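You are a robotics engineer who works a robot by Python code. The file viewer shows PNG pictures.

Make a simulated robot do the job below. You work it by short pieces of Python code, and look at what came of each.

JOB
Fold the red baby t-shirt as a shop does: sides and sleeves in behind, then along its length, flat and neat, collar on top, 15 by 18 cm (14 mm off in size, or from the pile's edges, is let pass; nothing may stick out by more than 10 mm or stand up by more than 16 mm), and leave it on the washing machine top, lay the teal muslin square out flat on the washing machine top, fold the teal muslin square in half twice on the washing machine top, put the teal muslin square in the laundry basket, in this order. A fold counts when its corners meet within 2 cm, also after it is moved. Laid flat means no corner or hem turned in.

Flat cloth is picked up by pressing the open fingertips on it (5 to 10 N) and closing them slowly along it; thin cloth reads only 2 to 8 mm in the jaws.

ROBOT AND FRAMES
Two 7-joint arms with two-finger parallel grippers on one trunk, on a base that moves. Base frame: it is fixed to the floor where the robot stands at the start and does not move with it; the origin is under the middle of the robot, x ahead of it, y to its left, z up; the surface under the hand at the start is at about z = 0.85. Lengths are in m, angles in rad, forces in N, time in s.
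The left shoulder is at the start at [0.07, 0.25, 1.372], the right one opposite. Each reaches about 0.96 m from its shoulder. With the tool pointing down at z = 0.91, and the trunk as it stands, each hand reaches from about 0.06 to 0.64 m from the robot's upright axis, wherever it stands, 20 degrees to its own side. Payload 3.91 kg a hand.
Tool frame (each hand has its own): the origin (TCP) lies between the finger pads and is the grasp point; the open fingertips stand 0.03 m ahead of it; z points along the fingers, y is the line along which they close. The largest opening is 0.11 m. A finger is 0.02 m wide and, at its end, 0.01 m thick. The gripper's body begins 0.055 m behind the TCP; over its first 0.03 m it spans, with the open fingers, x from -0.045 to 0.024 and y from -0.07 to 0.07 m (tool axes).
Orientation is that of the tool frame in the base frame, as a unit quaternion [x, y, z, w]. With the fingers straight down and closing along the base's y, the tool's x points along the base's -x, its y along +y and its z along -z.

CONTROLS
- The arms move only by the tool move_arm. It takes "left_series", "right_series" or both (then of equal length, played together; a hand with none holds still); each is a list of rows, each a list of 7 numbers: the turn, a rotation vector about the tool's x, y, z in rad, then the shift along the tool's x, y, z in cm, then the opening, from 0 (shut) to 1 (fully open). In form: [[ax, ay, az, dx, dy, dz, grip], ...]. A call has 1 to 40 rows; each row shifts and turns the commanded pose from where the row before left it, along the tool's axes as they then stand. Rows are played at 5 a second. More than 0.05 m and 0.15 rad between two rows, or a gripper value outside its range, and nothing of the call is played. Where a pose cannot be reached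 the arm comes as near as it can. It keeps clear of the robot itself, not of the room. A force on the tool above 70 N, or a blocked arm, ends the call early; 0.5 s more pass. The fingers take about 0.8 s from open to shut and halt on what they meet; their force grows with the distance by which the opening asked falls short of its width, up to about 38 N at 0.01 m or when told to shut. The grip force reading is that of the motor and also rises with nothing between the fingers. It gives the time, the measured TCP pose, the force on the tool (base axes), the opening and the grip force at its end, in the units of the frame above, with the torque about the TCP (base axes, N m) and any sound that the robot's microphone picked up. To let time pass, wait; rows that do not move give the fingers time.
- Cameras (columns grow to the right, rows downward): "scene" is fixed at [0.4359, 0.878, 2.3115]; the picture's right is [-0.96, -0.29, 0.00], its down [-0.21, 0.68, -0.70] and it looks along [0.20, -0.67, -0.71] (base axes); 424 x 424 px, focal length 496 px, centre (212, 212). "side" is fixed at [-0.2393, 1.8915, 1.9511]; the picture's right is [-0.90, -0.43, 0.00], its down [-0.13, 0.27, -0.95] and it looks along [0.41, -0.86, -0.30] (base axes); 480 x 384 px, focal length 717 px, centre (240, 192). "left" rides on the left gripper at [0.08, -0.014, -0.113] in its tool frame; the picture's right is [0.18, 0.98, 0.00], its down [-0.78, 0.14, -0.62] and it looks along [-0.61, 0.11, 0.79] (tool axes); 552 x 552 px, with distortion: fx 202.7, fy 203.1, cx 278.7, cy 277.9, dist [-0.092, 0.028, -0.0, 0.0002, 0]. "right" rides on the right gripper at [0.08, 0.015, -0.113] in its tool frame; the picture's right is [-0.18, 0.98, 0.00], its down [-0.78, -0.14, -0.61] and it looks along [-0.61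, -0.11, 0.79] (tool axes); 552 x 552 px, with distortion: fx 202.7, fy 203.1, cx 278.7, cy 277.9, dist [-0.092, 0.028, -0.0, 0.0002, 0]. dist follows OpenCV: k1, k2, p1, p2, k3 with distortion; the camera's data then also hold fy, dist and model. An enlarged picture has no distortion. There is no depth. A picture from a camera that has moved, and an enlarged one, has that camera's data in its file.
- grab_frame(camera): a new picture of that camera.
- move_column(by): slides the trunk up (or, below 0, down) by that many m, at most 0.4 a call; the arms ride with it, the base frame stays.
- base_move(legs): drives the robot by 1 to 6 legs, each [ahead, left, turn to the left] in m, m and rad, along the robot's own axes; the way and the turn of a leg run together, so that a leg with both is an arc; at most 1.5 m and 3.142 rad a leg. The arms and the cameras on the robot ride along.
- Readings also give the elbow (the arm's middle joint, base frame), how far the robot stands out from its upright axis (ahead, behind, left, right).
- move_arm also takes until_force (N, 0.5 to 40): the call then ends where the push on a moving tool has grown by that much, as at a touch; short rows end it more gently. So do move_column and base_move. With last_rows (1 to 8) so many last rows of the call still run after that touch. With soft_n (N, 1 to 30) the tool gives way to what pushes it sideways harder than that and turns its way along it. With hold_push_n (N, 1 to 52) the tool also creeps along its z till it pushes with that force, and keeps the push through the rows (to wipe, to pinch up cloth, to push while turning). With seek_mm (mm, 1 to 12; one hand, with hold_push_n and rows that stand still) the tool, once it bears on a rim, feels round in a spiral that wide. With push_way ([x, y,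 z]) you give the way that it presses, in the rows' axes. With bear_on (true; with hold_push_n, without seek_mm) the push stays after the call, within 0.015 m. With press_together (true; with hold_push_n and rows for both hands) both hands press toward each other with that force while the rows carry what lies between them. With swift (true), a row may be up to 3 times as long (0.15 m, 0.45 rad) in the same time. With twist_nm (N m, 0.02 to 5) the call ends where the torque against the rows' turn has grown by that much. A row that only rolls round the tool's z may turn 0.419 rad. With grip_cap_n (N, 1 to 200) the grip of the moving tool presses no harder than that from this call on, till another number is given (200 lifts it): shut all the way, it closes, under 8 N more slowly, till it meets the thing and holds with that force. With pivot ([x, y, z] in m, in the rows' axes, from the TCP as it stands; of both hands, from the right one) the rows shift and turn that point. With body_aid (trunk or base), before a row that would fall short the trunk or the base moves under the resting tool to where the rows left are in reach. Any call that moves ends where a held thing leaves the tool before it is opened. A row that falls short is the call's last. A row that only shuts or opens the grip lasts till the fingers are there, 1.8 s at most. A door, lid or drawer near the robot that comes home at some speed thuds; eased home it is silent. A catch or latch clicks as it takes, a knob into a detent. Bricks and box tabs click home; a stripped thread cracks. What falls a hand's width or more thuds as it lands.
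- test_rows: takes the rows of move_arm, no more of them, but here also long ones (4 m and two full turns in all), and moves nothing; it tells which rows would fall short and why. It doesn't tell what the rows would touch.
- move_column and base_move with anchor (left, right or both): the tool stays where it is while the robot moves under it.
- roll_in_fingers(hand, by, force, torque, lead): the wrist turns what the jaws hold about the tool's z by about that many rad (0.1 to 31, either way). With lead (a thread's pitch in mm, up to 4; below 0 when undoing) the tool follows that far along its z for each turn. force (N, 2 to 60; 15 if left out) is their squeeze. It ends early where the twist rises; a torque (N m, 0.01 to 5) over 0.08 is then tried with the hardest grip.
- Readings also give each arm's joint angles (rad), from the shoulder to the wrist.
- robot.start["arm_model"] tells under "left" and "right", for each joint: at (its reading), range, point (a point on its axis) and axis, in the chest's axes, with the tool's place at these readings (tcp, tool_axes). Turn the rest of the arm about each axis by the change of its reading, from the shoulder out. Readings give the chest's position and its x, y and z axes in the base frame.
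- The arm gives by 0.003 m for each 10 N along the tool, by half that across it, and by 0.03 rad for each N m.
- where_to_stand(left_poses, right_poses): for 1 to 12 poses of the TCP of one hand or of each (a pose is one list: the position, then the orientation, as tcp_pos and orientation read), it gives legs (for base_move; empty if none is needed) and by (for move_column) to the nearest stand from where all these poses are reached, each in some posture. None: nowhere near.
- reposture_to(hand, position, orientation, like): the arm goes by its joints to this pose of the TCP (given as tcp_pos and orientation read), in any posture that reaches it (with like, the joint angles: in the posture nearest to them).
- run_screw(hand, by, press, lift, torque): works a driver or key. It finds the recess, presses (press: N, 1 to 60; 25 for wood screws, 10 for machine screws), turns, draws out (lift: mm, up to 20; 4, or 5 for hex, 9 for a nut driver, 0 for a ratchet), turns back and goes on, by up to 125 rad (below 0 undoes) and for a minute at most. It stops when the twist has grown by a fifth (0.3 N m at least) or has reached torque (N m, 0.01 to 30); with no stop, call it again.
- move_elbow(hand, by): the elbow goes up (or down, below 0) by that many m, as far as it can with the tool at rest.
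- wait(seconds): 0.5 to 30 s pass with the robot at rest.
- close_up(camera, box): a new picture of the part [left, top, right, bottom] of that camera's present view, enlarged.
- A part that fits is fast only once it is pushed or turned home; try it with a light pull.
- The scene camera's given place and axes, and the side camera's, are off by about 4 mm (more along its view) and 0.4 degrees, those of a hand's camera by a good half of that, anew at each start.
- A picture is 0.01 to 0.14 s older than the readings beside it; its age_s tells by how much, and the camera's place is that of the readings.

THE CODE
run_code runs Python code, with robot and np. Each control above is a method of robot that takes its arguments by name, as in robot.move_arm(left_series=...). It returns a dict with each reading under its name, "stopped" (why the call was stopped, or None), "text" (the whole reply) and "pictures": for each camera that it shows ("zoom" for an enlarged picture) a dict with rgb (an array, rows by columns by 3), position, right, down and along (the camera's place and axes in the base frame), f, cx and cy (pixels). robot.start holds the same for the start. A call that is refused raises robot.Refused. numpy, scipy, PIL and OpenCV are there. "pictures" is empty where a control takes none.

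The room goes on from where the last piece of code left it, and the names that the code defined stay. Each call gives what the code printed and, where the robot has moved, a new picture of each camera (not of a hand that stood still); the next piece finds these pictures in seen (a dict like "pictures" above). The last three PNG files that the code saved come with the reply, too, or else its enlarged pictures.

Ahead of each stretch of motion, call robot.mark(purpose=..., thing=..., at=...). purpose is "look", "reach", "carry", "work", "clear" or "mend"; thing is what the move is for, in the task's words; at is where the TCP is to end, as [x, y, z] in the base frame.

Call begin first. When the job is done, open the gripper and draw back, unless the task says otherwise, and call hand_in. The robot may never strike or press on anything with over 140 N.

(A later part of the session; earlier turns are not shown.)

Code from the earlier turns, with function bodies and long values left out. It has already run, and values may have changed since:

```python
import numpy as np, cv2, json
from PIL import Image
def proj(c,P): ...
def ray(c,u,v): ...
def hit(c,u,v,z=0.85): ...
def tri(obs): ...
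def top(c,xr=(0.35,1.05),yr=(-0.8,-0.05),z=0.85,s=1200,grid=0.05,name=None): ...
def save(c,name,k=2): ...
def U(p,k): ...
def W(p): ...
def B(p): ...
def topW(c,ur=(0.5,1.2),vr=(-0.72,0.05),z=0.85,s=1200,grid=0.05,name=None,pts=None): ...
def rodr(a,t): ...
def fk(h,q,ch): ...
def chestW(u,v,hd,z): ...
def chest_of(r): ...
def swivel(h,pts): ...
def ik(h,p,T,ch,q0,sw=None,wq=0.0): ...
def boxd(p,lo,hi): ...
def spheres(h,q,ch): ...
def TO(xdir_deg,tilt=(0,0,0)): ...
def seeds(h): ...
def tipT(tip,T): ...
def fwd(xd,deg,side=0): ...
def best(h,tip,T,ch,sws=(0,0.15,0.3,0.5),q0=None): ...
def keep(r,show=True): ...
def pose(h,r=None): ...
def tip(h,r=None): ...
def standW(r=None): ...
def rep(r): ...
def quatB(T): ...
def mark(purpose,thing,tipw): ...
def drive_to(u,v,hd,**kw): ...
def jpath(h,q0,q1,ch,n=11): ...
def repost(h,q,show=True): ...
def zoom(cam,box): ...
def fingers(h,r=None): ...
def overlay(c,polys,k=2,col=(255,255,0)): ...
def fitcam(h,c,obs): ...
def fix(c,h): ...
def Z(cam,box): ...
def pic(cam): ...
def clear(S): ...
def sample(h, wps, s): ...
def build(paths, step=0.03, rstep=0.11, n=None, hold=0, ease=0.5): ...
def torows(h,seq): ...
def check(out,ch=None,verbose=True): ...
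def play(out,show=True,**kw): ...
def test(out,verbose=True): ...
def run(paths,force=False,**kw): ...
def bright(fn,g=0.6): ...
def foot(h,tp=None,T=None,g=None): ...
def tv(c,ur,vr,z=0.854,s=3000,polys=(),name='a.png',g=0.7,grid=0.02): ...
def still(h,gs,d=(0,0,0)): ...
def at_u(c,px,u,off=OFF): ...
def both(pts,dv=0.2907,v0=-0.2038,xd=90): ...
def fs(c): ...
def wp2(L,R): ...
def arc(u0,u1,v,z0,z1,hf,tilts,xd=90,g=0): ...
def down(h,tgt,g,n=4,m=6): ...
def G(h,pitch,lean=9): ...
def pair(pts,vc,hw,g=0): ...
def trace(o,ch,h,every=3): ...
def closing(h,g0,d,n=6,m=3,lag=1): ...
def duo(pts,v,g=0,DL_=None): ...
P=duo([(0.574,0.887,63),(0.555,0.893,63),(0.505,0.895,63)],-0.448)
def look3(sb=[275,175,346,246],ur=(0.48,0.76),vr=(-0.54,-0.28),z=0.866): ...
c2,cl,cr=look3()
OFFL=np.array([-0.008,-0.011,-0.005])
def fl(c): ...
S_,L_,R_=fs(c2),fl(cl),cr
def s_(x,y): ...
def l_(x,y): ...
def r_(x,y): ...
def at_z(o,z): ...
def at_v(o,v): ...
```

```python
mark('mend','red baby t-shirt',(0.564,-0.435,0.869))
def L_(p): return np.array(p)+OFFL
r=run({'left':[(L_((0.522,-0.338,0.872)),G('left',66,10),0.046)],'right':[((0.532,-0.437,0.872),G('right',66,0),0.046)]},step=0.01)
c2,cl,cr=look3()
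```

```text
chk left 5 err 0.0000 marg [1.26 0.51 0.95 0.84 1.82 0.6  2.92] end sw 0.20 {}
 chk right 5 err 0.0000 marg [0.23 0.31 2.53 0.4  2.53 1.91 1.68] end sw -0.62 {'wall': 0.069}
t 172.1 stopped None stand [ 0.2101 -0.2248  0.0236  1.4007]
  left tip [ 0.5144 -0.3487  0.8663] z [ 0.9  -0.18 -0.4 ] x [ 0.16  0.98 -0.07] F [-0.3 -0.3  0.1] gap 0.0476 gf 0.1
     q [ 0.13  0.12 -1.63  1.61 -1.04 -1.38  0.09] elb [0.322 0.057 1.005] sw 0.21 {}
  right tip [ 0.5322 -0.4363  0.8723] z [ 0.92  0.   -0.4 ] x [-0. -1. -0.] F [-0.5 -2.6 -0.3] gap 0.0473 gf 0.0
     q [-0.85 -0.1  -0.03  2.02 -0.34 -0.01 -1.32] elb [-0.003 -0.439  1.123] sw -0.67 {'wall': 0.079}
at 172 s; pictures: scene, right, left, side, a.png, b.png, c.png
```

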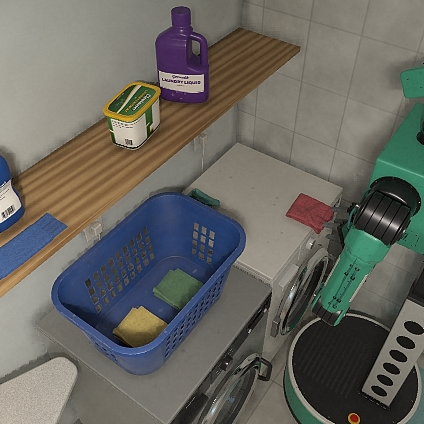

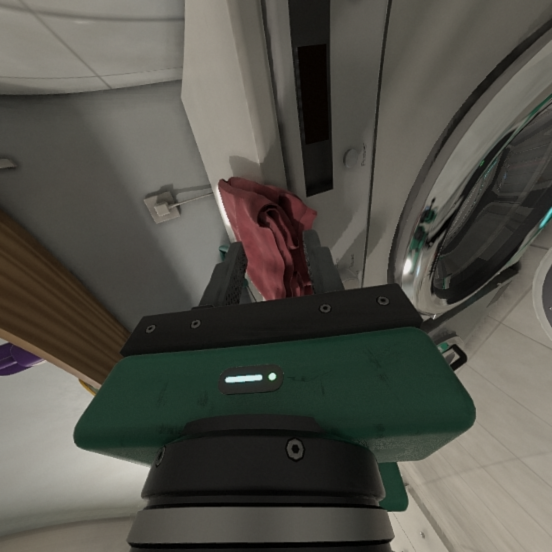

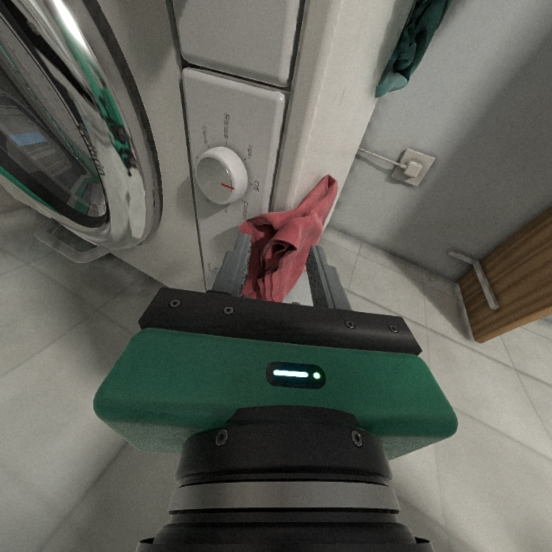

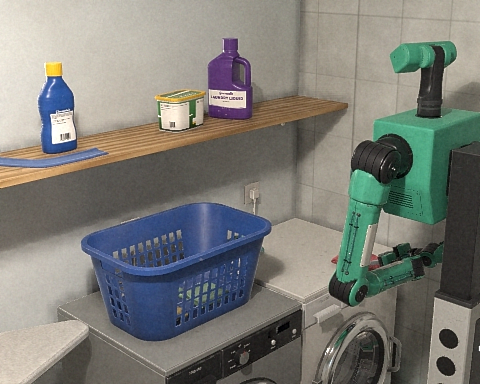

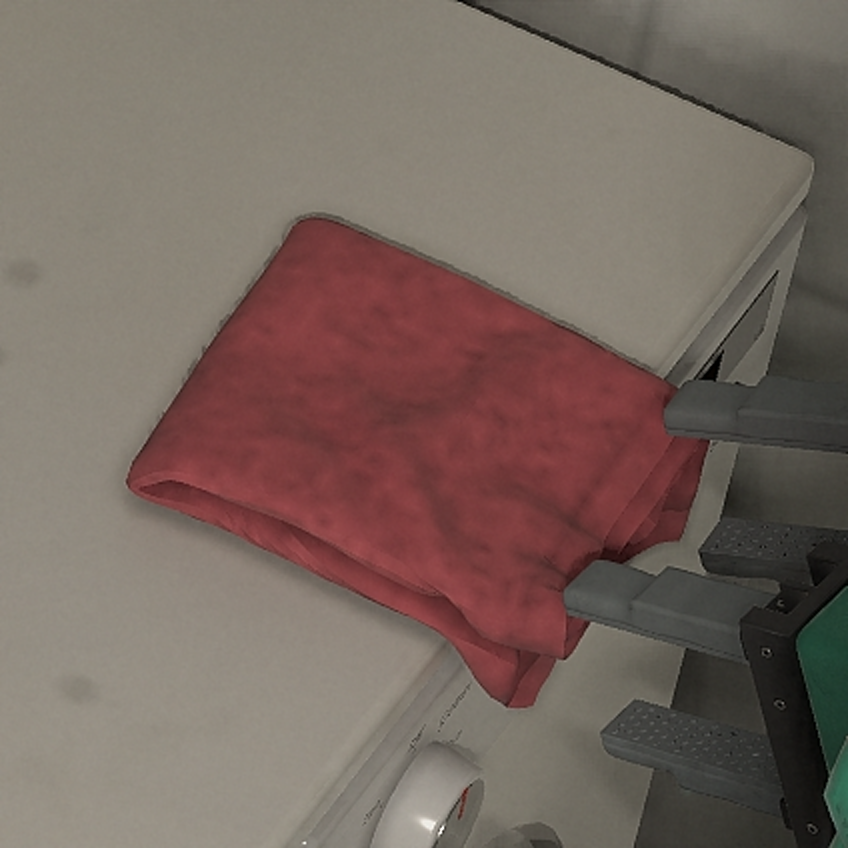

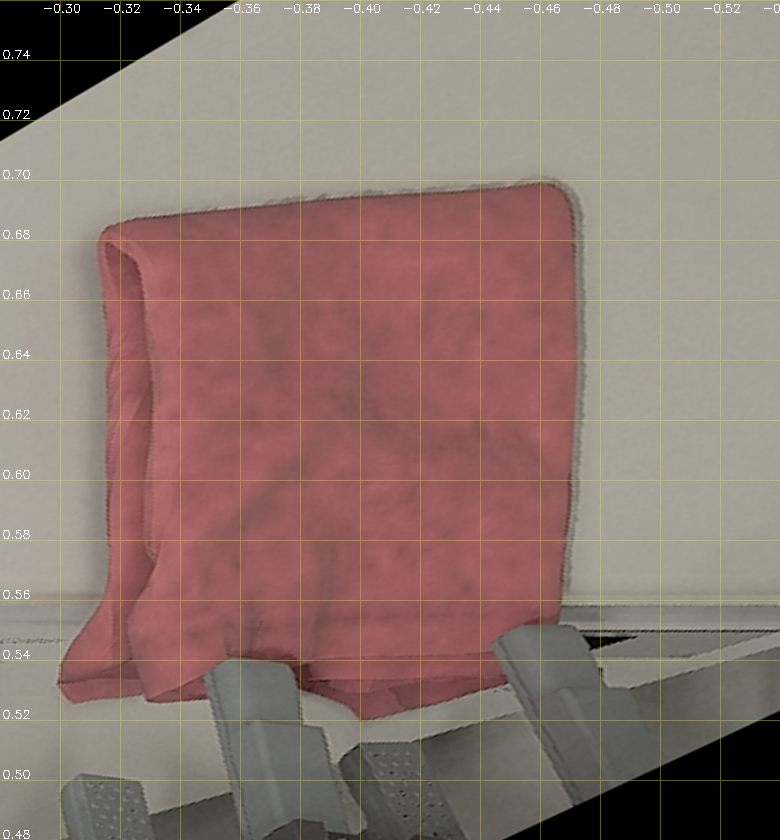

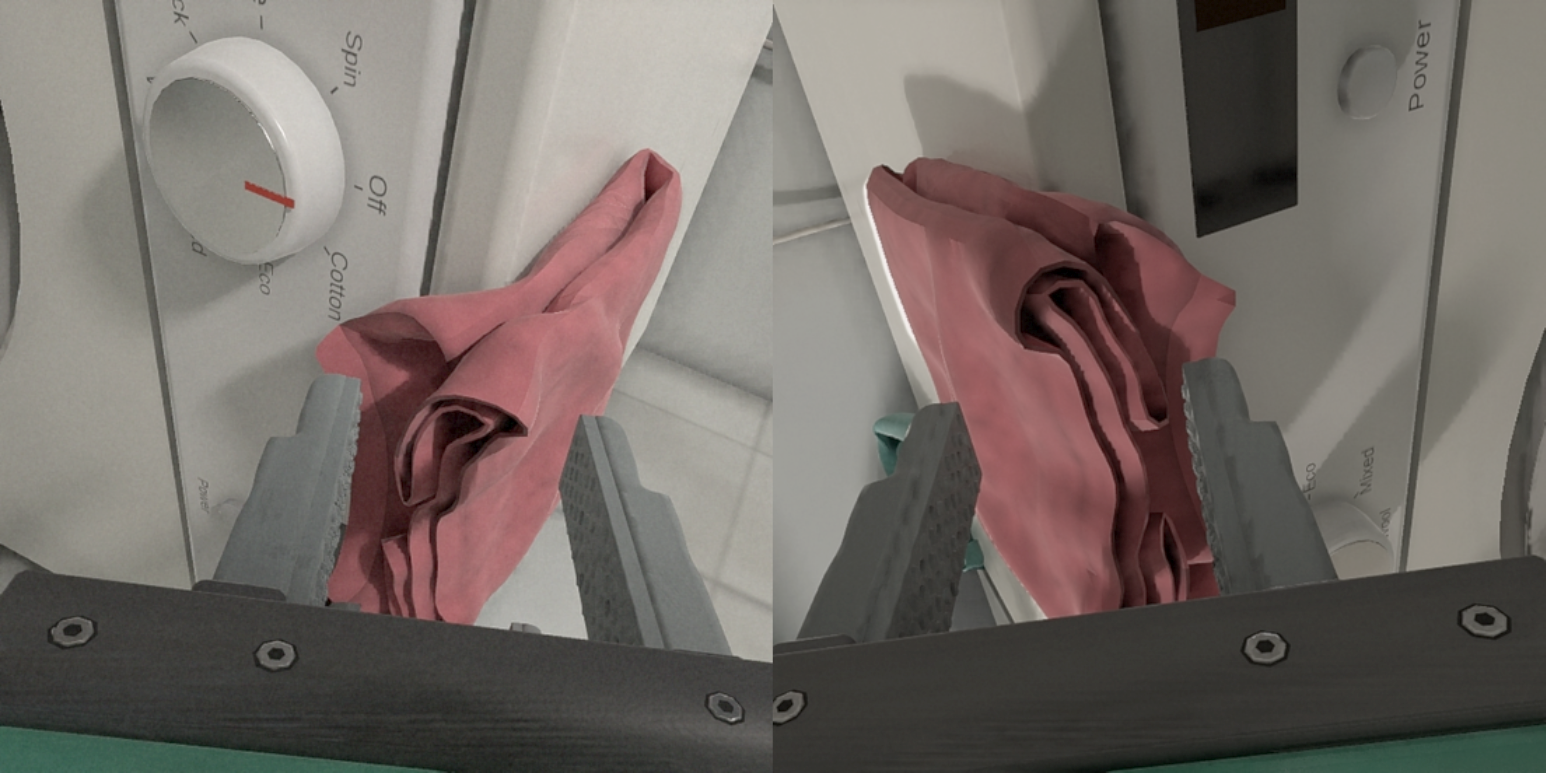

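```python
S_,L_c,R_=fs(c2),fl(cl),cr
def l_(x,y): return (L_c,*U((x,y),1.4))
for n,o in dict(Lflap=[l_(405,505),r_(1160,512)],Rflap=[l_(384,540),r_(1160,428)]).items():
    p,e=tri(o);print(n,W(p),np.round(e,4))
for n,o,v in [('L under',l_(397,455),-0.36),('L loop low',l_(428,402),-0.338),('L top',l_(527,433),-0.34),('R under',r_(1130,335),-0.445),('R loop low',r_(1090,272),-0.464),('R top',r_(1020,335),-0.455),('Lsh',l_(420,320),-0.333),('Lsh2',l_(445,355),-0.345),('Rsh',r_(1105,225),-0.468)]:
    print(n,at_v(o,v))
for h in ('left','right'):
    F=np.array(fingers(h));print(h,[ (W(f[:2].mean(0))-(OFFL if h=='left' else 0)).round(4) for f in F])
```

```text
Lflap [ 0.5467 -0.3938  0.8504] [0.0004 0.0004]
Rflap [ 0.5497 -0.417   0.8447] [0.0011 0.0011]
L under [ 0.5303 -0.36    0.8519]
L loop low [ 0.528  -0.338   0.8585]
L top [ 0.5349 -0.34    0.8815]
R under [ 0.5483 -0.445   0.8507]
R loop low [ 0.5424 -0.464   0.8597]
R top [ 0.545  -0.455   0.8771]
Lsh [ 0.5494 -0.333   0.8443]
Lsh2 [ 0.557  -0.345   0.8498]
Rsh [ 0.5567 -0.468   0.849 ]
left [array([ 0.5128, -0.3377,  0.8496]), array([ 0.5321, -0.3377,  0.8931])]
right [array([ 0.5417, -0.4364,  0.894 ]), array([ 0.5227, -0.4363,  0.8507])]
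at 172 s; pictures: none, as the robot has not moved
```

```python
GL,GR=G('left',66,10),G('right',66,0)
r=run({'left':[(L_((0.536,-0.339,0.869)),GL,0.05),(L_((0.552,-0.34,0.871)),GL,0.05),(L_((0.553,-0.34,0.873)),GL,0.028),(L_((0.553,-0.34,0.874)),GL,0.0)],
       'right':[((0.548,-0.438,0.866),GR,0.05),((0.563,-0.439,0.869),GR,0.05),((0.566,-0.439,0.872),GR,0.028),((0.568,-0.439,0.874),GR,0.0)]},step=0.005,hold=3)
c2,cl,cr=look3()
```

```text
chk left 14 err 0.0000 marg [1.29 0.51 0.94 0.91 1.83 0.63 2.91] end sw 0.28 {}
 chk right 14 err 0.0000 marg [0.32 0.31 2.53 0.5  2.52 1.9  1.69] end sw -0.35 {}
t 175.0 stopped None stand [ 0.2101 -0.2248  0.0236  1.4006]
  left tip [ 0.5453 -0.3516  0.8692] z [ 0.9  -0.17 -0.4 ] x [ 0.15  0.99 -0.07] F [-0.2 -0.3  0.7] gap 0.0035 gf 37.5
     q [ 0.16  0.11 -1.59  1.6  -1.   -1.35  0.07] elb [0.336 0.053 1.006] sw 0.26 {}
  right tip [ 0.5682 -0.4397  0.8735] z [ 0.91 -0.   -0.41] x [ 0. -1.  0.] F [-0.5 -2.7 -0.3] gap 0.0067 gf 7.7
     q [-0.76 -0.06 -0.04  2.02 -0.34 -0.11 -1.3 ] elb [ 0.022 -0.451  1.099] sw -0.37 {'wall': 0.076}
at 177 s; pictures: scene, right, left, side, a.png, b.png, c.png
```

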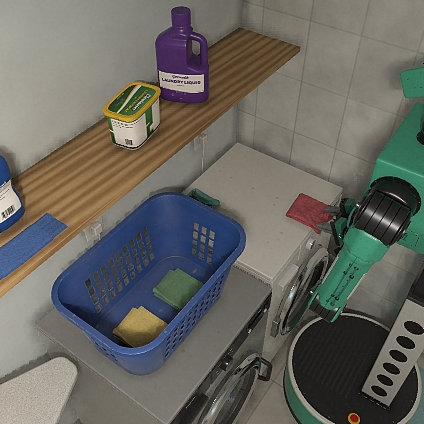

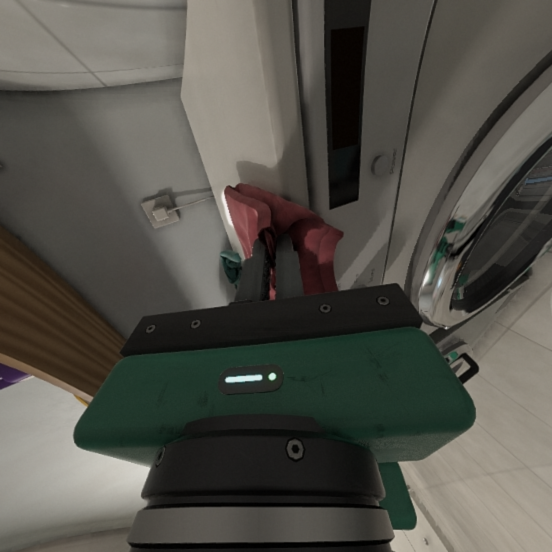

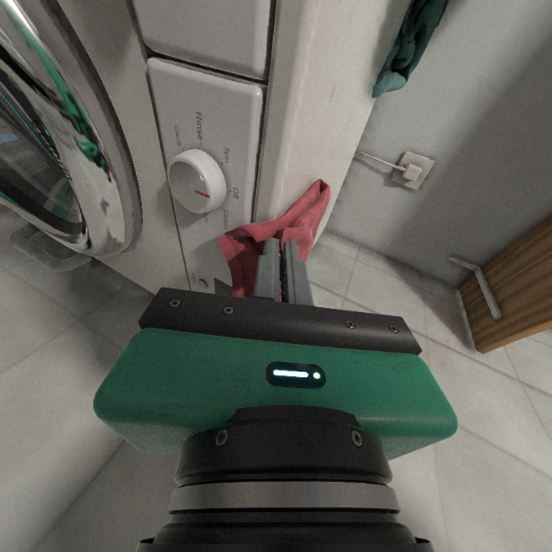

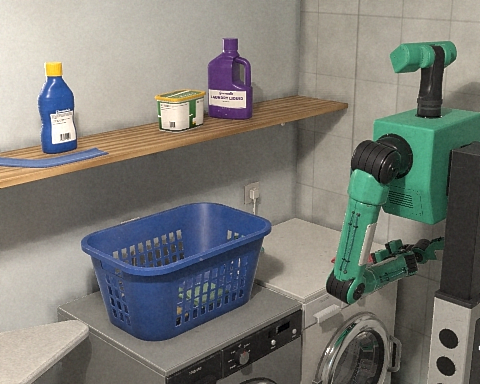

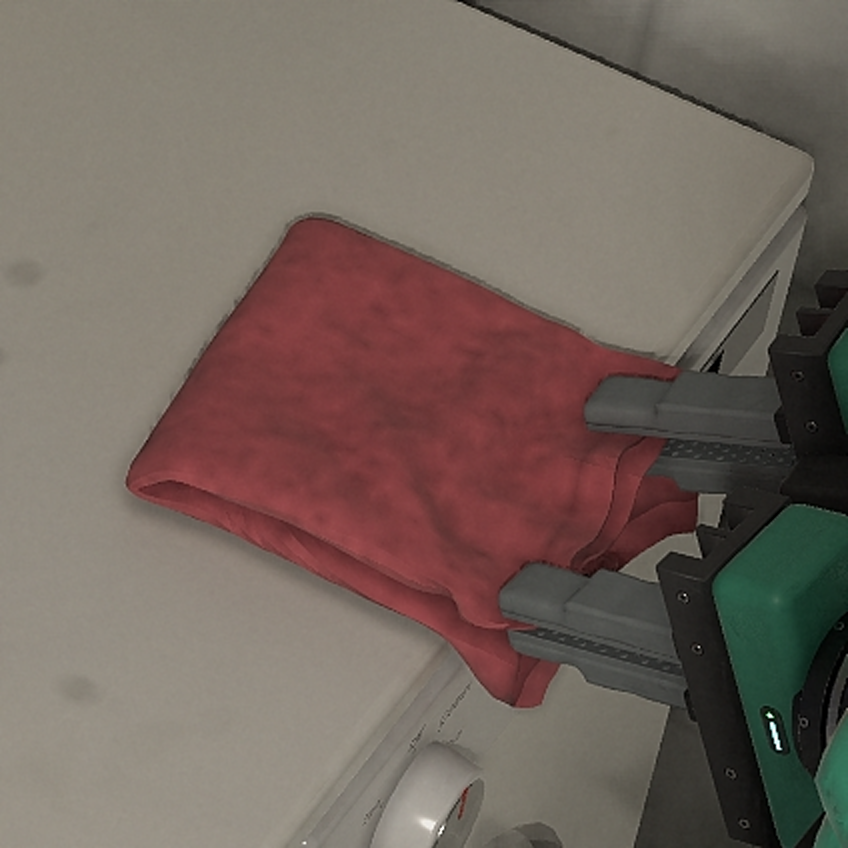

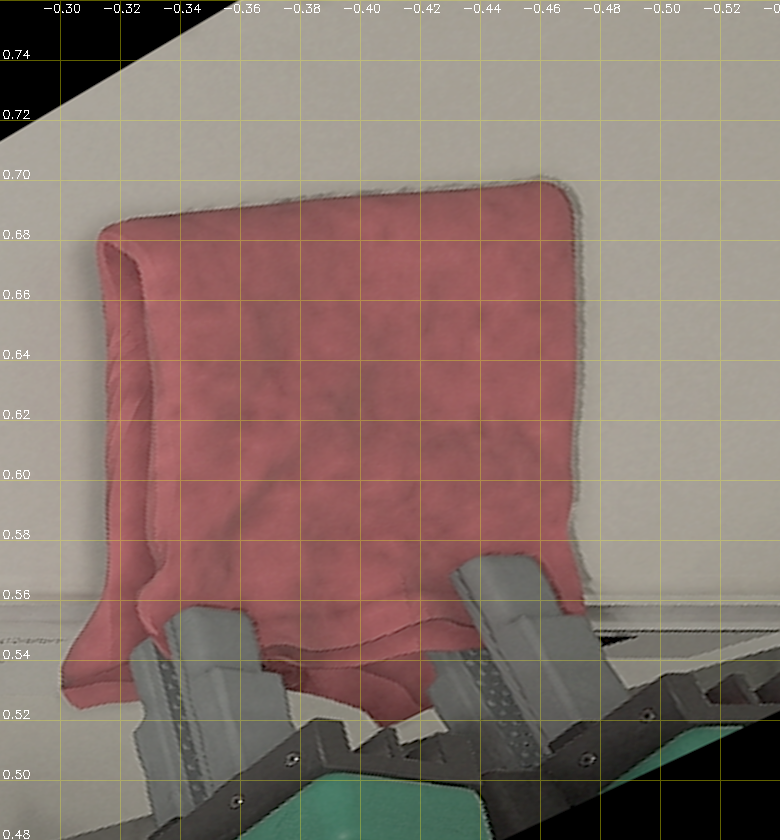

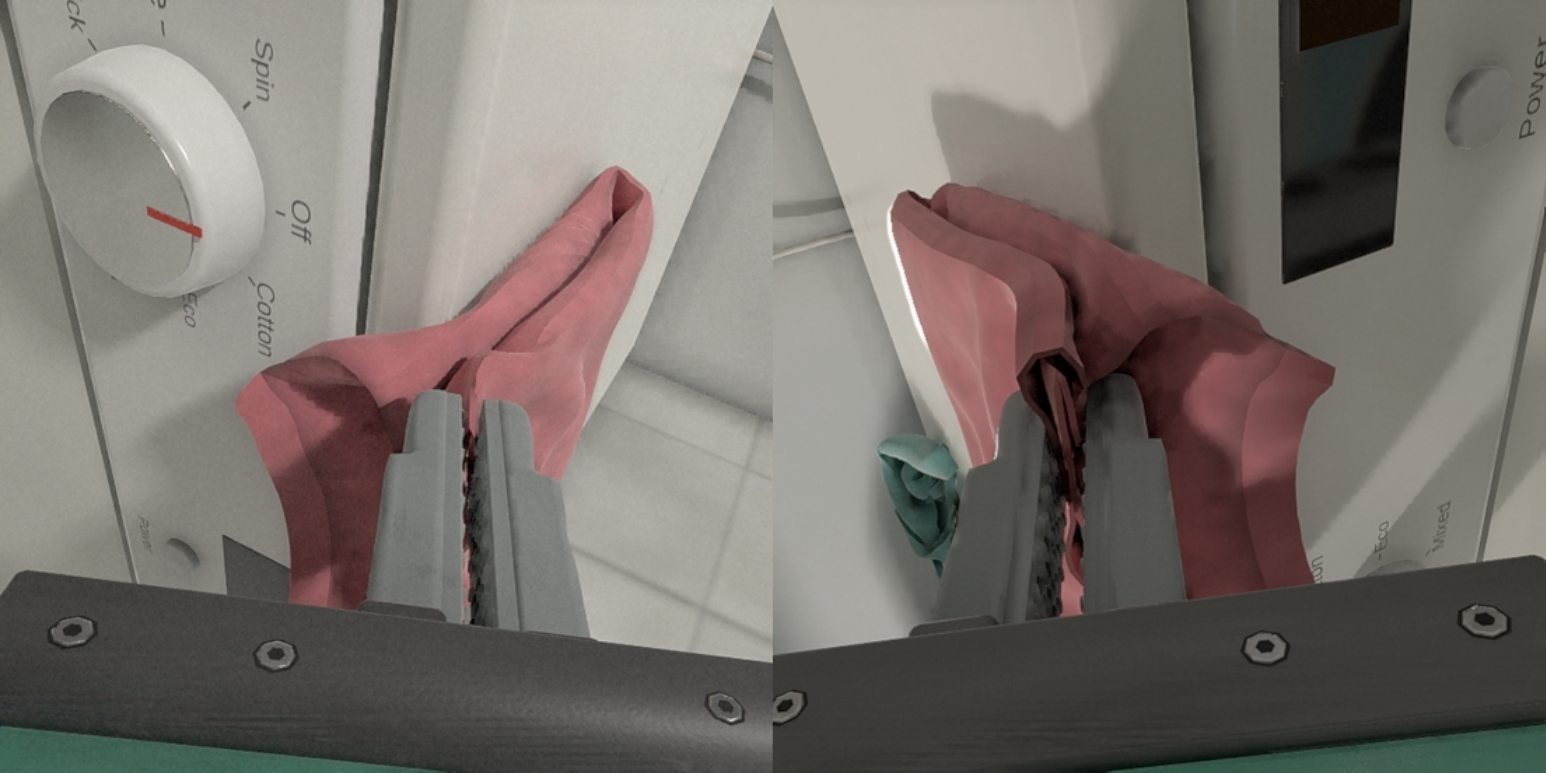

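```python
def duo2(pts,g=0):
    # (u,z,pitch, du_left,dz_left) ; right at v=-0.439, left told v=-0.3516
    return {'right':[((u,-0.4397,z),G('right',p,0),g) for u,z,p,a,b in pts],'left':[((u+a+OFFL[0],-0.3516,z+b+OFFL[2]),G('left',p,10),g) for u,z,p,a,b in pts]}
r=run(duo2([(0.58,0.897,62,-0.015,0.0),(0.62,0.945,52,-0.013,0.002),(0.665,0.988,40,-0.011,0.004),(0.696,1.006,30,-0.009,0.005)]),step=0.016)
cl=pic('left');cr=pic('right');Image.fromarray(np.hstack([cl['rgb'],cr['rgb']])).save('a.png');bright('a.png',0.7)
c2=zoom('side',[300,200,420,296]);save(c2,'b.png',2);c2=zoom('scene',[265,165,346,246]);save(c2,'c.png',2)
```

```text
chk right 15 err 0.0000 marg [0.4  0.35 2.45 0.19 2.54 0.35 1.55] end sw 0.04 {'wall': 0.053}
 chk left 15 err 0.0000 marg [1.32 0.36 0.99 0.63 1.9  0.35 2.47] end sw 0.39 {}
t 182.7 stopped None stand [ 0.2101 -0.2248  0.0236  1.4009]
  left tip [ 0.6777 -0.3525  1.0075] z [ 0.49 -0.18 -0.85] x [ 0.09  0.98 -0.15] F [0.2 0.6 0.3] gap 0.0035 gf 38.0
     q [ 0.41 -0.04 -1.08  1.85 -0.03 -1.67 -0.54] elb [ 0.441 -0.003  1.039] sw 0.37 {}
  right tip [ 0.6954 -0.4394  1.0067] z [ 0.5  -0.   -0.87] x [-0. -1. -0.] F [-0.3 -0.7 -0.2] gap 0.0064 gf 7.6
     q [-0.08  0.02 -0.09  2.27 -0.05 -1.67 -1.46] elb [ 0.272 -0.477  1.001] sw 0.02 {'wall': 0.072}
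at 183 s; pictures: scene, right, left, side, a.png, b.png, c.png
```

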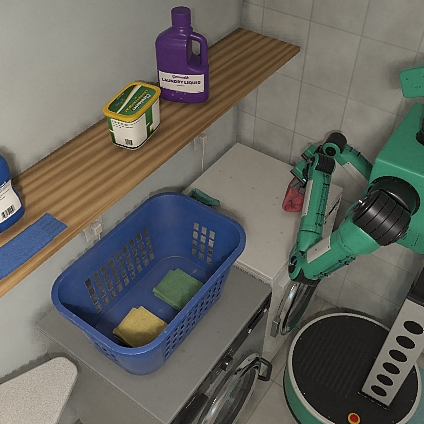

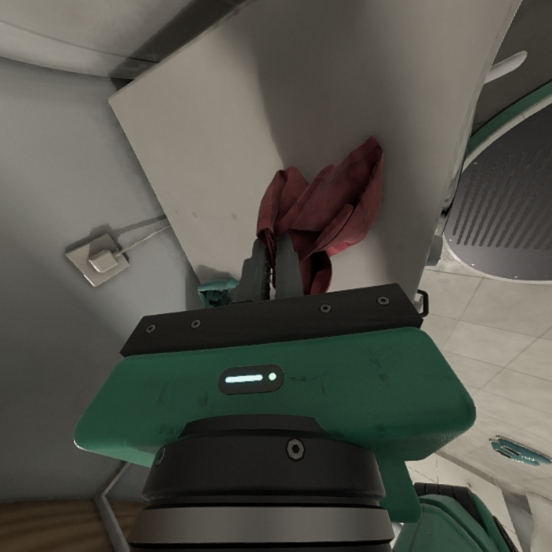

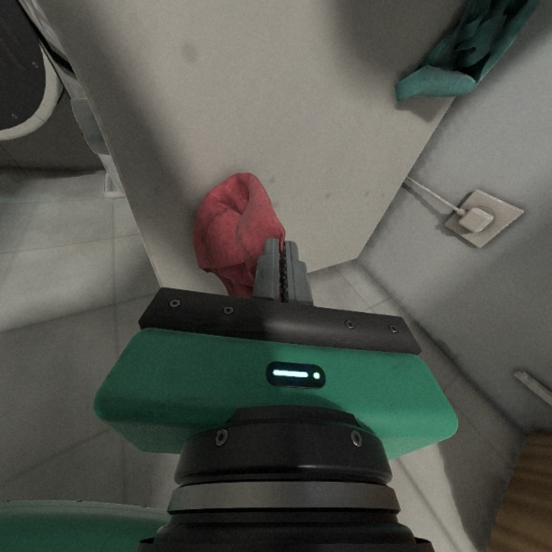

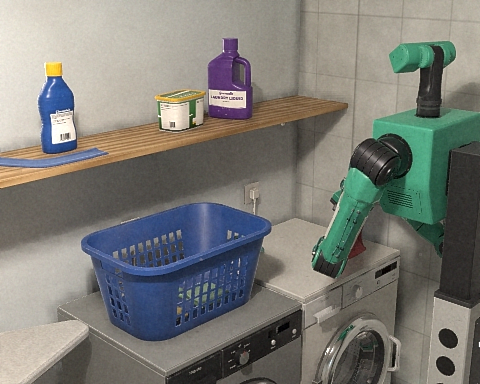

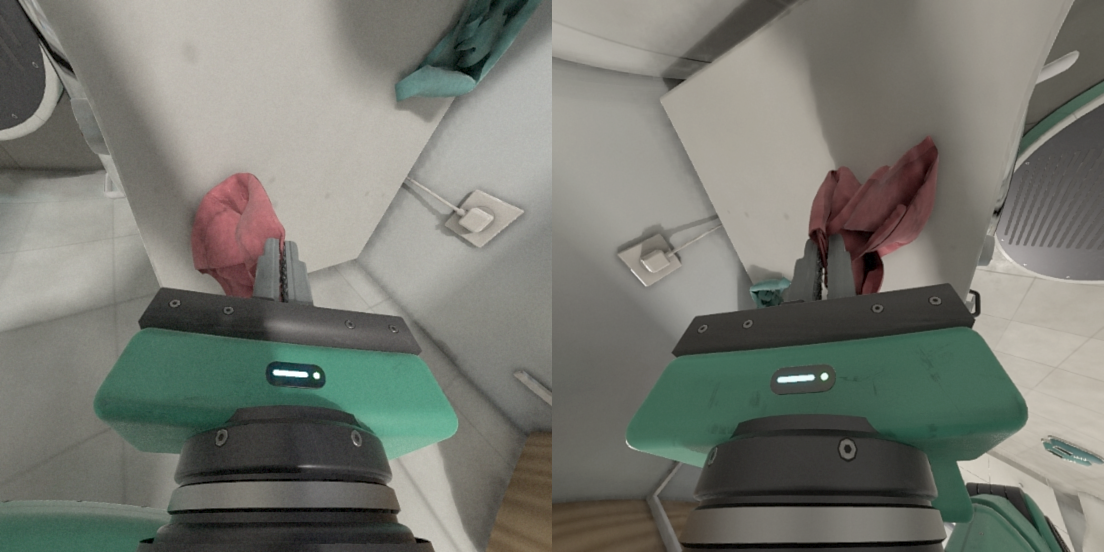

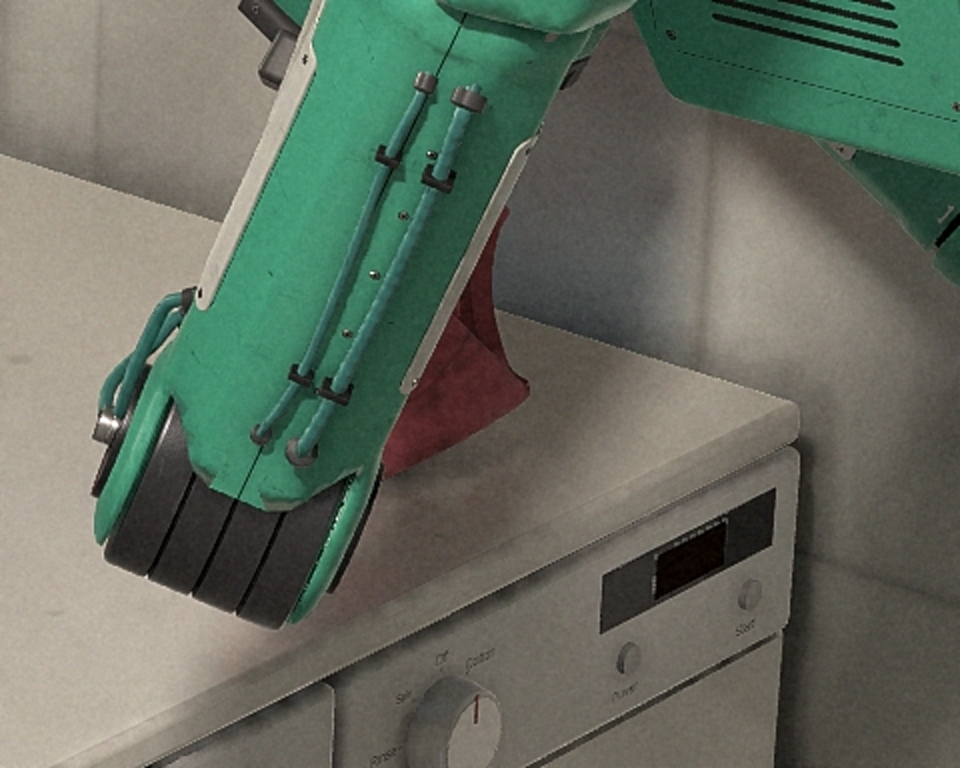

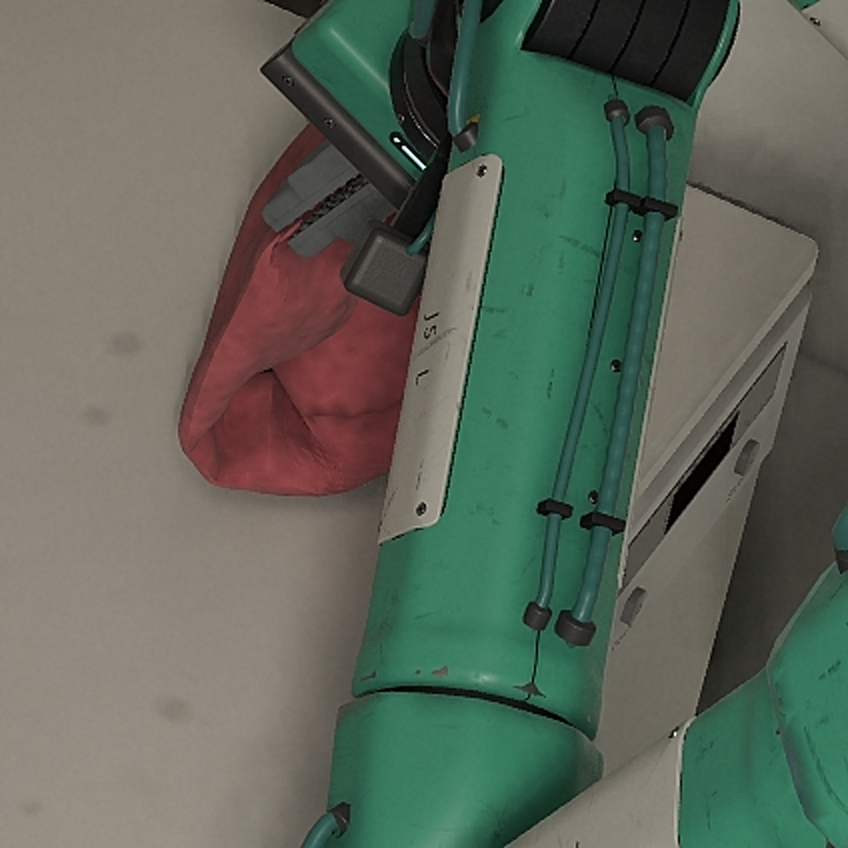

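```python
cl=Z('left',[170,155,330,315]);cr=Z('right',[230,125,410,305]);save(cl,'a.png',1.7);save(cr,'b.png',1.7);bright('a.png',0.75);bright('b.png',0.55)
```

```text
at 183 s; pictures: a.png, b.png
```

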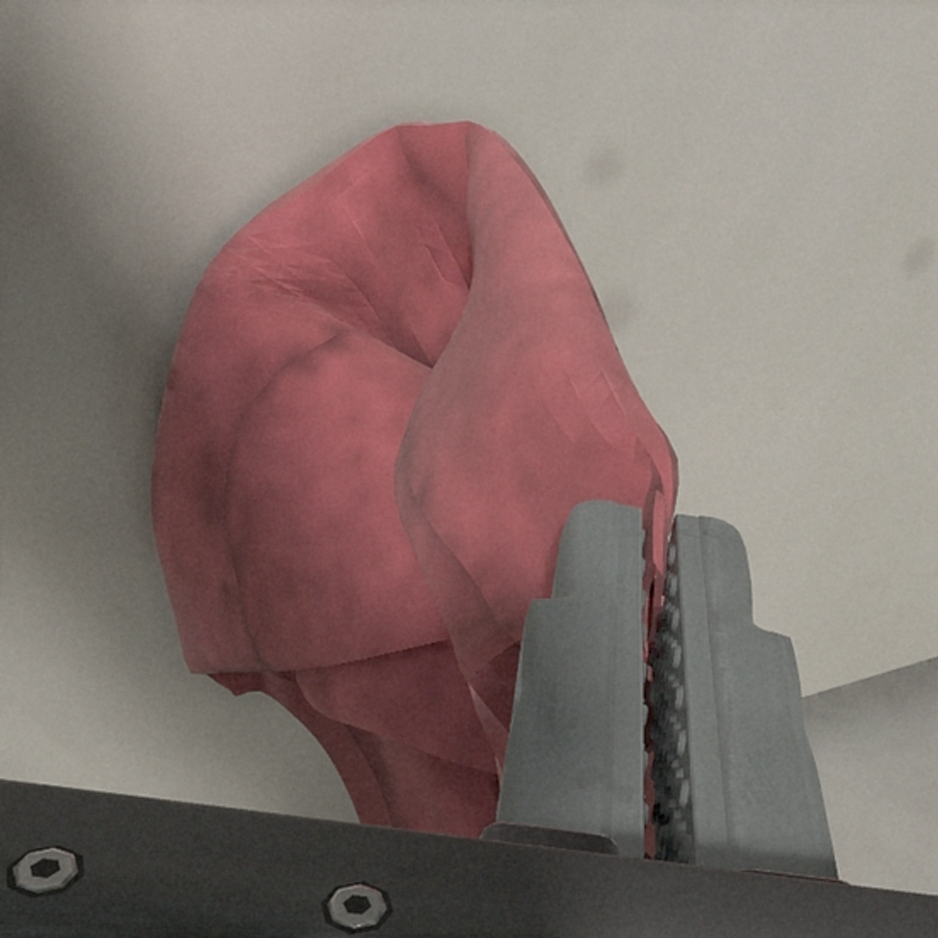

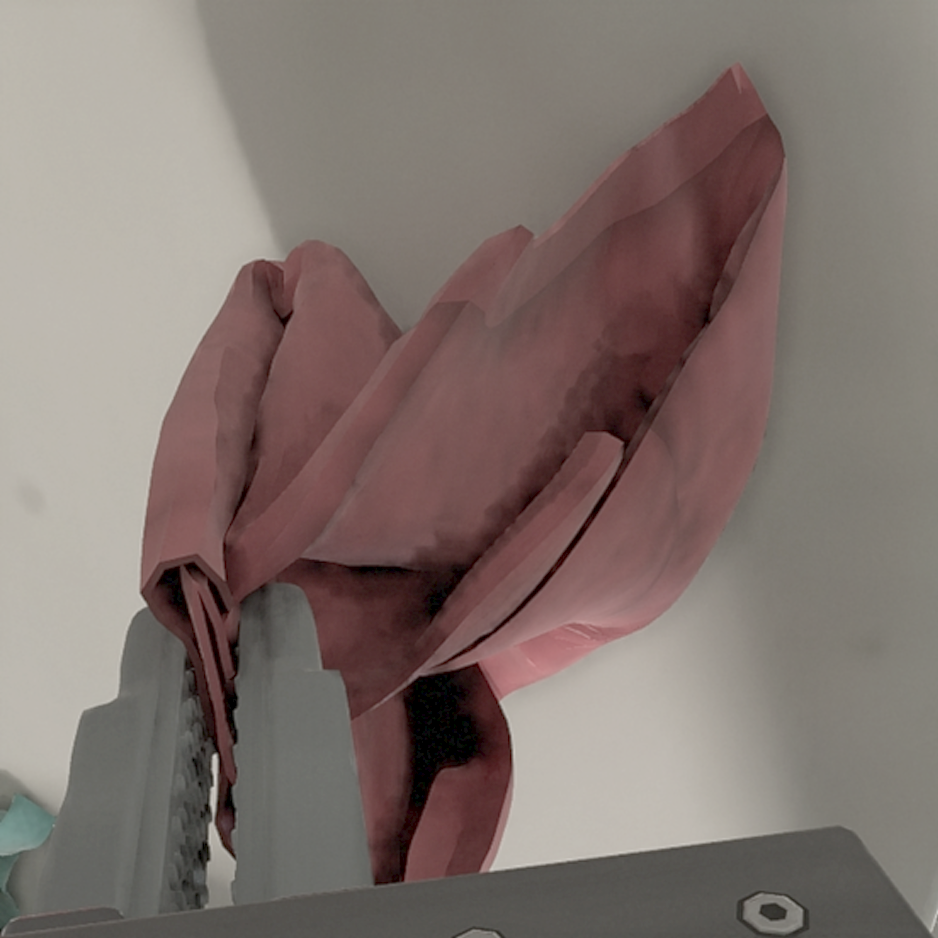

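```python
a=tv(fl(cl),(0.55,0.80),(-0.56,-0.28),z=0.86,s=2500,name='a.png');b=tv(cr,(0.55,0.80),(-0.56,-0.28),z=0.86,s=2500,name='b.png',g=0.55);c=tv(fs(c2),(0.55,0.80),(-0.56,-0.28),z=0.86,s=2500,name='c.png')
p,e=tri([(fl(cl),*U((238,695),1.7)),(cr,*U((740,65),1.7))]);print(W(p),e)
p,e=tri([(fl(cl),*U((190,672),1.7)),(cr,*U((785,160),1.7))]);print(W(p),e)
```

```text
[ 0.6488 -0.4958  0.8765] [0.0013927019476996305, 0.001392701947699367]
[ 0.6377 -0.4798  0.8787] [0.0002321809014083055, 0.00023218090140831164]
at 183 s; pictures: a.png, b.png, c.png
```

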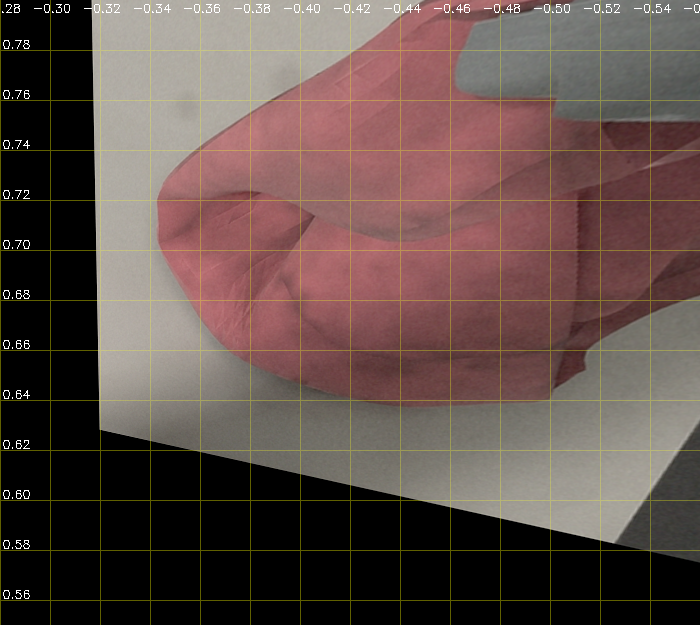

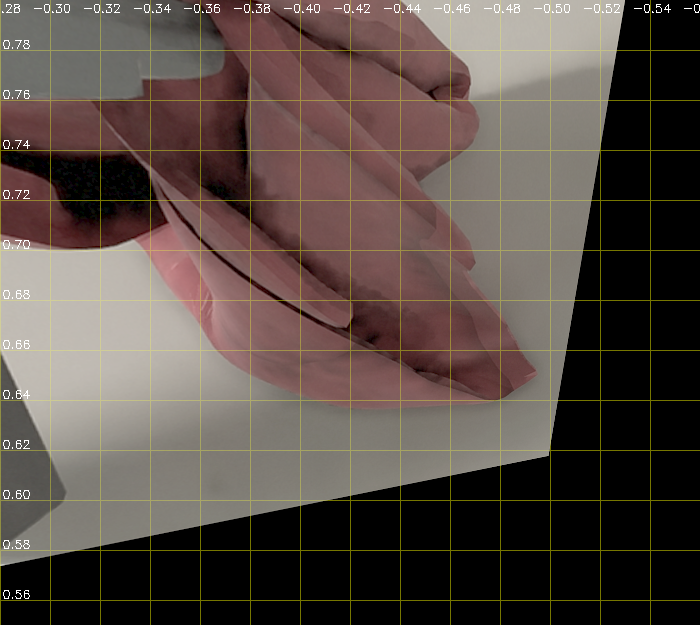

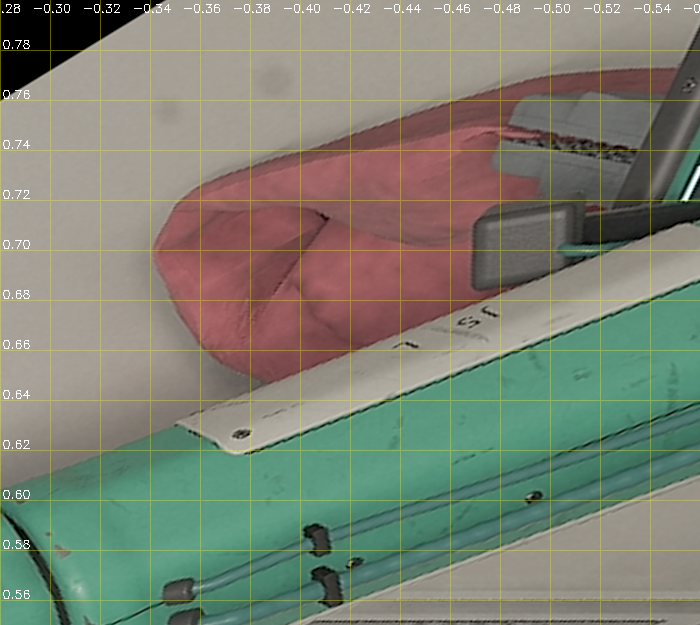

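```python
mark('mend','red baby t-shirt',(0.66,-0.44,0.96))
r=run(duo2([(0.675,0.985,52,-0.009,0.005),(0.662,0.962,74,-0.009,0.004)]),step=0.012,rstep=0.09)
cl=Z('left',[170,140,350,320]);cr=Z('right',[210,140,390,320]);save(cl,'a.png',1.5);save(cr,'b.png',1.5);bright('a.png',0.75);bright('b.png',0.55)
c2=zoom('scene',[265,165,346,246]);save(c2,'c.png',2)
```

```text
chk right 11 err 0.0000 marg [0.58 0.37 2.46 0.21 2.59 0.41 1.54] end sw -0.15 {'wall': 0.06, 'top': 0.063}
 chk left 11 err 0.0000 marg [1.47 0.37 1.07 0.64 1.91 0.37 2.48] end sw 0.47 {'top': 0.068}
t 185.8 stopped None stand [ 0.2101 -0.2248  0.0236  1.4012]
  left tip [ 0.645  -0.3512  0.9597] z [ 0.95 -0.17 -0.28] x [ 0.17  0.98 -0.05] F [ 0.4 -0.1  0.7] gap 0.0035 gf 37.3
     q [ 0.31  0.11 -1.49  1.7  -0.96 -1.32 -0.08] elb [0.393 0.055 1.021] sw 0.46 {'top': 0.068}
  right tip [ 0.662  -0.4399  0.9618] z [ 0.96  0.   -0.27] x [ 0. -1.  0.] F [-0.3 -2.9 -0.3] gap 0.0064 gf 7.4
     q [-0.58 -0.04 -0.06  2.11 -0.28 -0.24 -1.34] elb [ 0.08  -0.461  1.057] sw -0.15 {'wall': 0.076, 'top': 0.065}
at 186 s; pictures: scene, right, left, side, a.png, b.png, c.png
```

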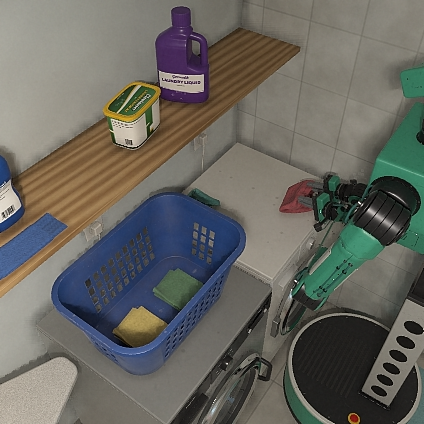

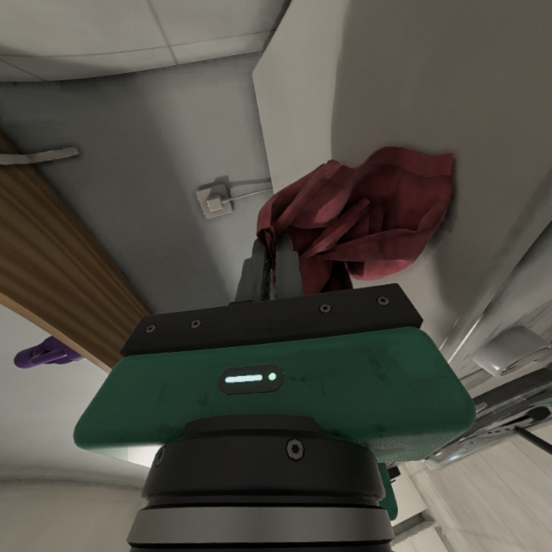

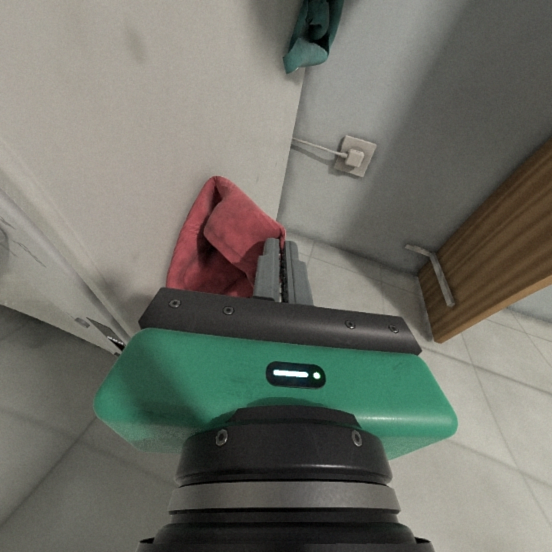

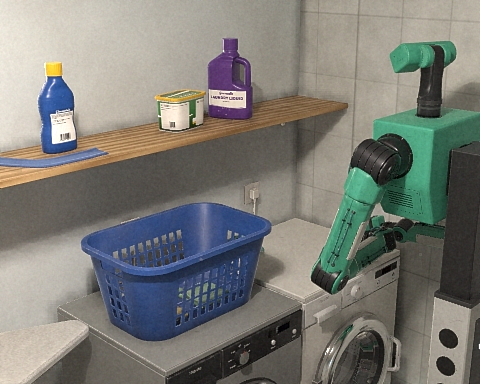

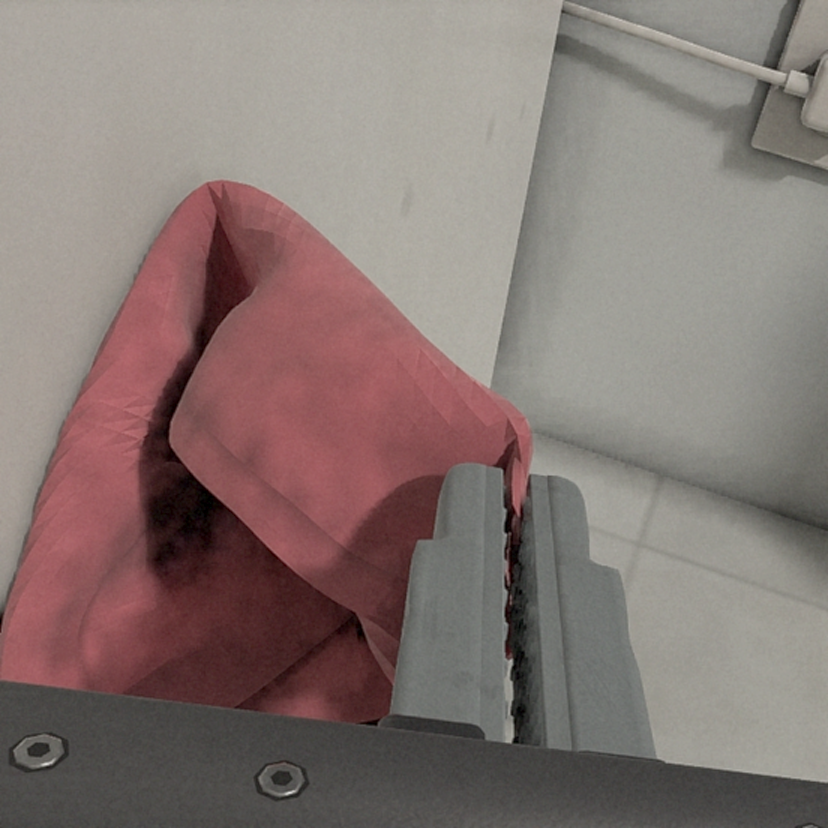

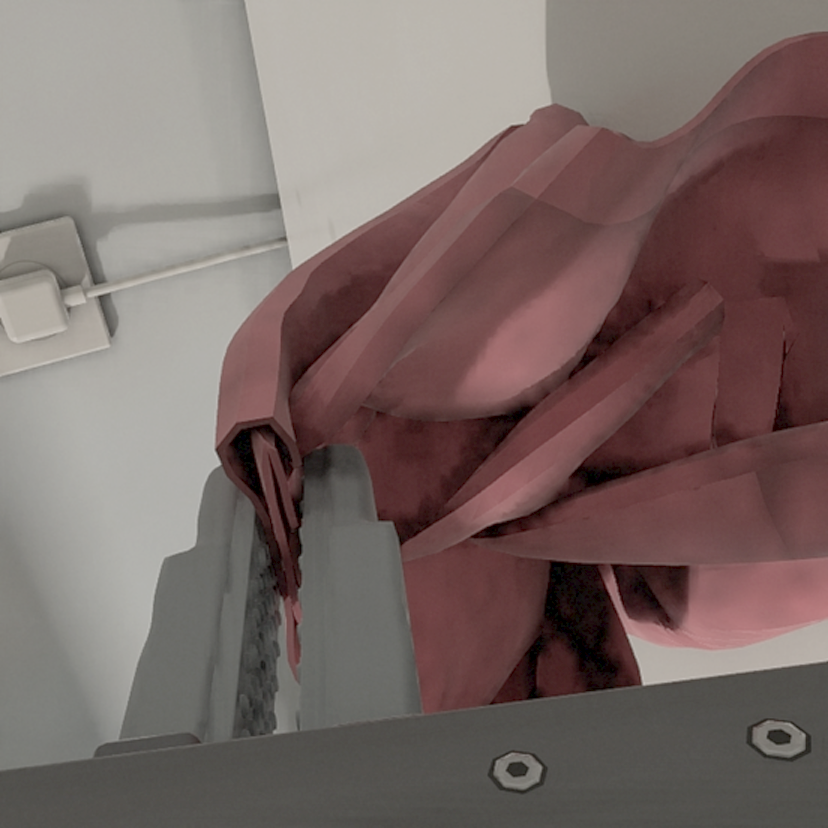

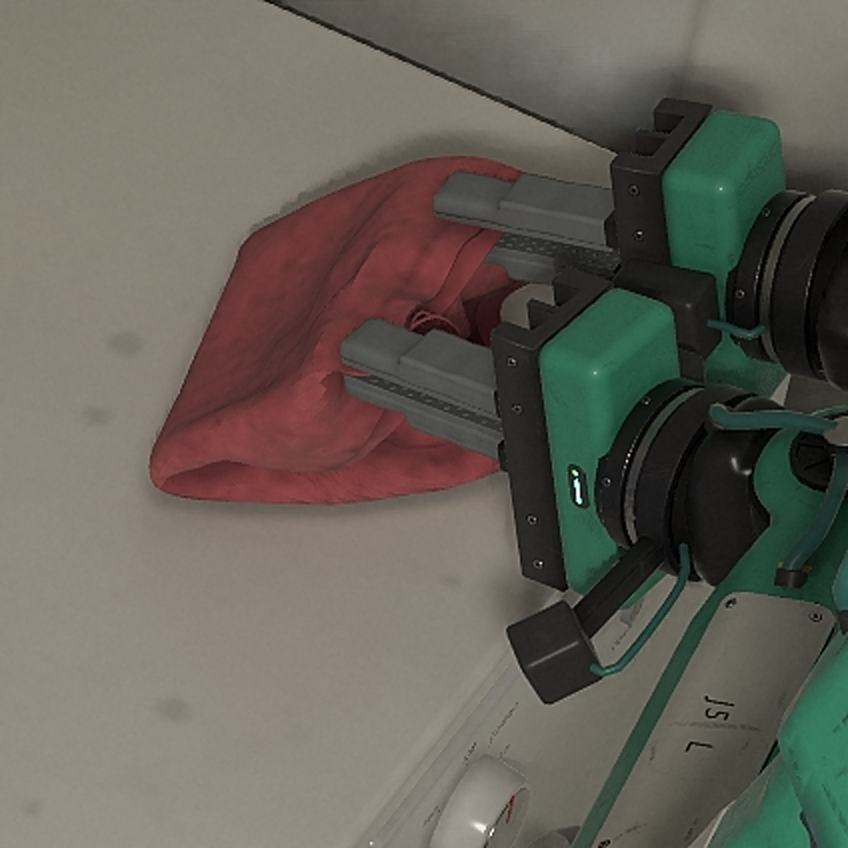

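```python
cr=Z('right',[240,100,480,340]);save(cr,'a.png',1.6);bright('a.png',0.55)
tv(cr,(0.54,0.80),(-0.56,-0.28),z=0.86,s=2500,name='b.png',g=0.55);tv(fs(c2),(0.54,0.80),(-0.56,-0.28),z=0.86,s=2500,name='c.png');
```

```text
at 186 s; pictures: a.png, b.png, c.png
```

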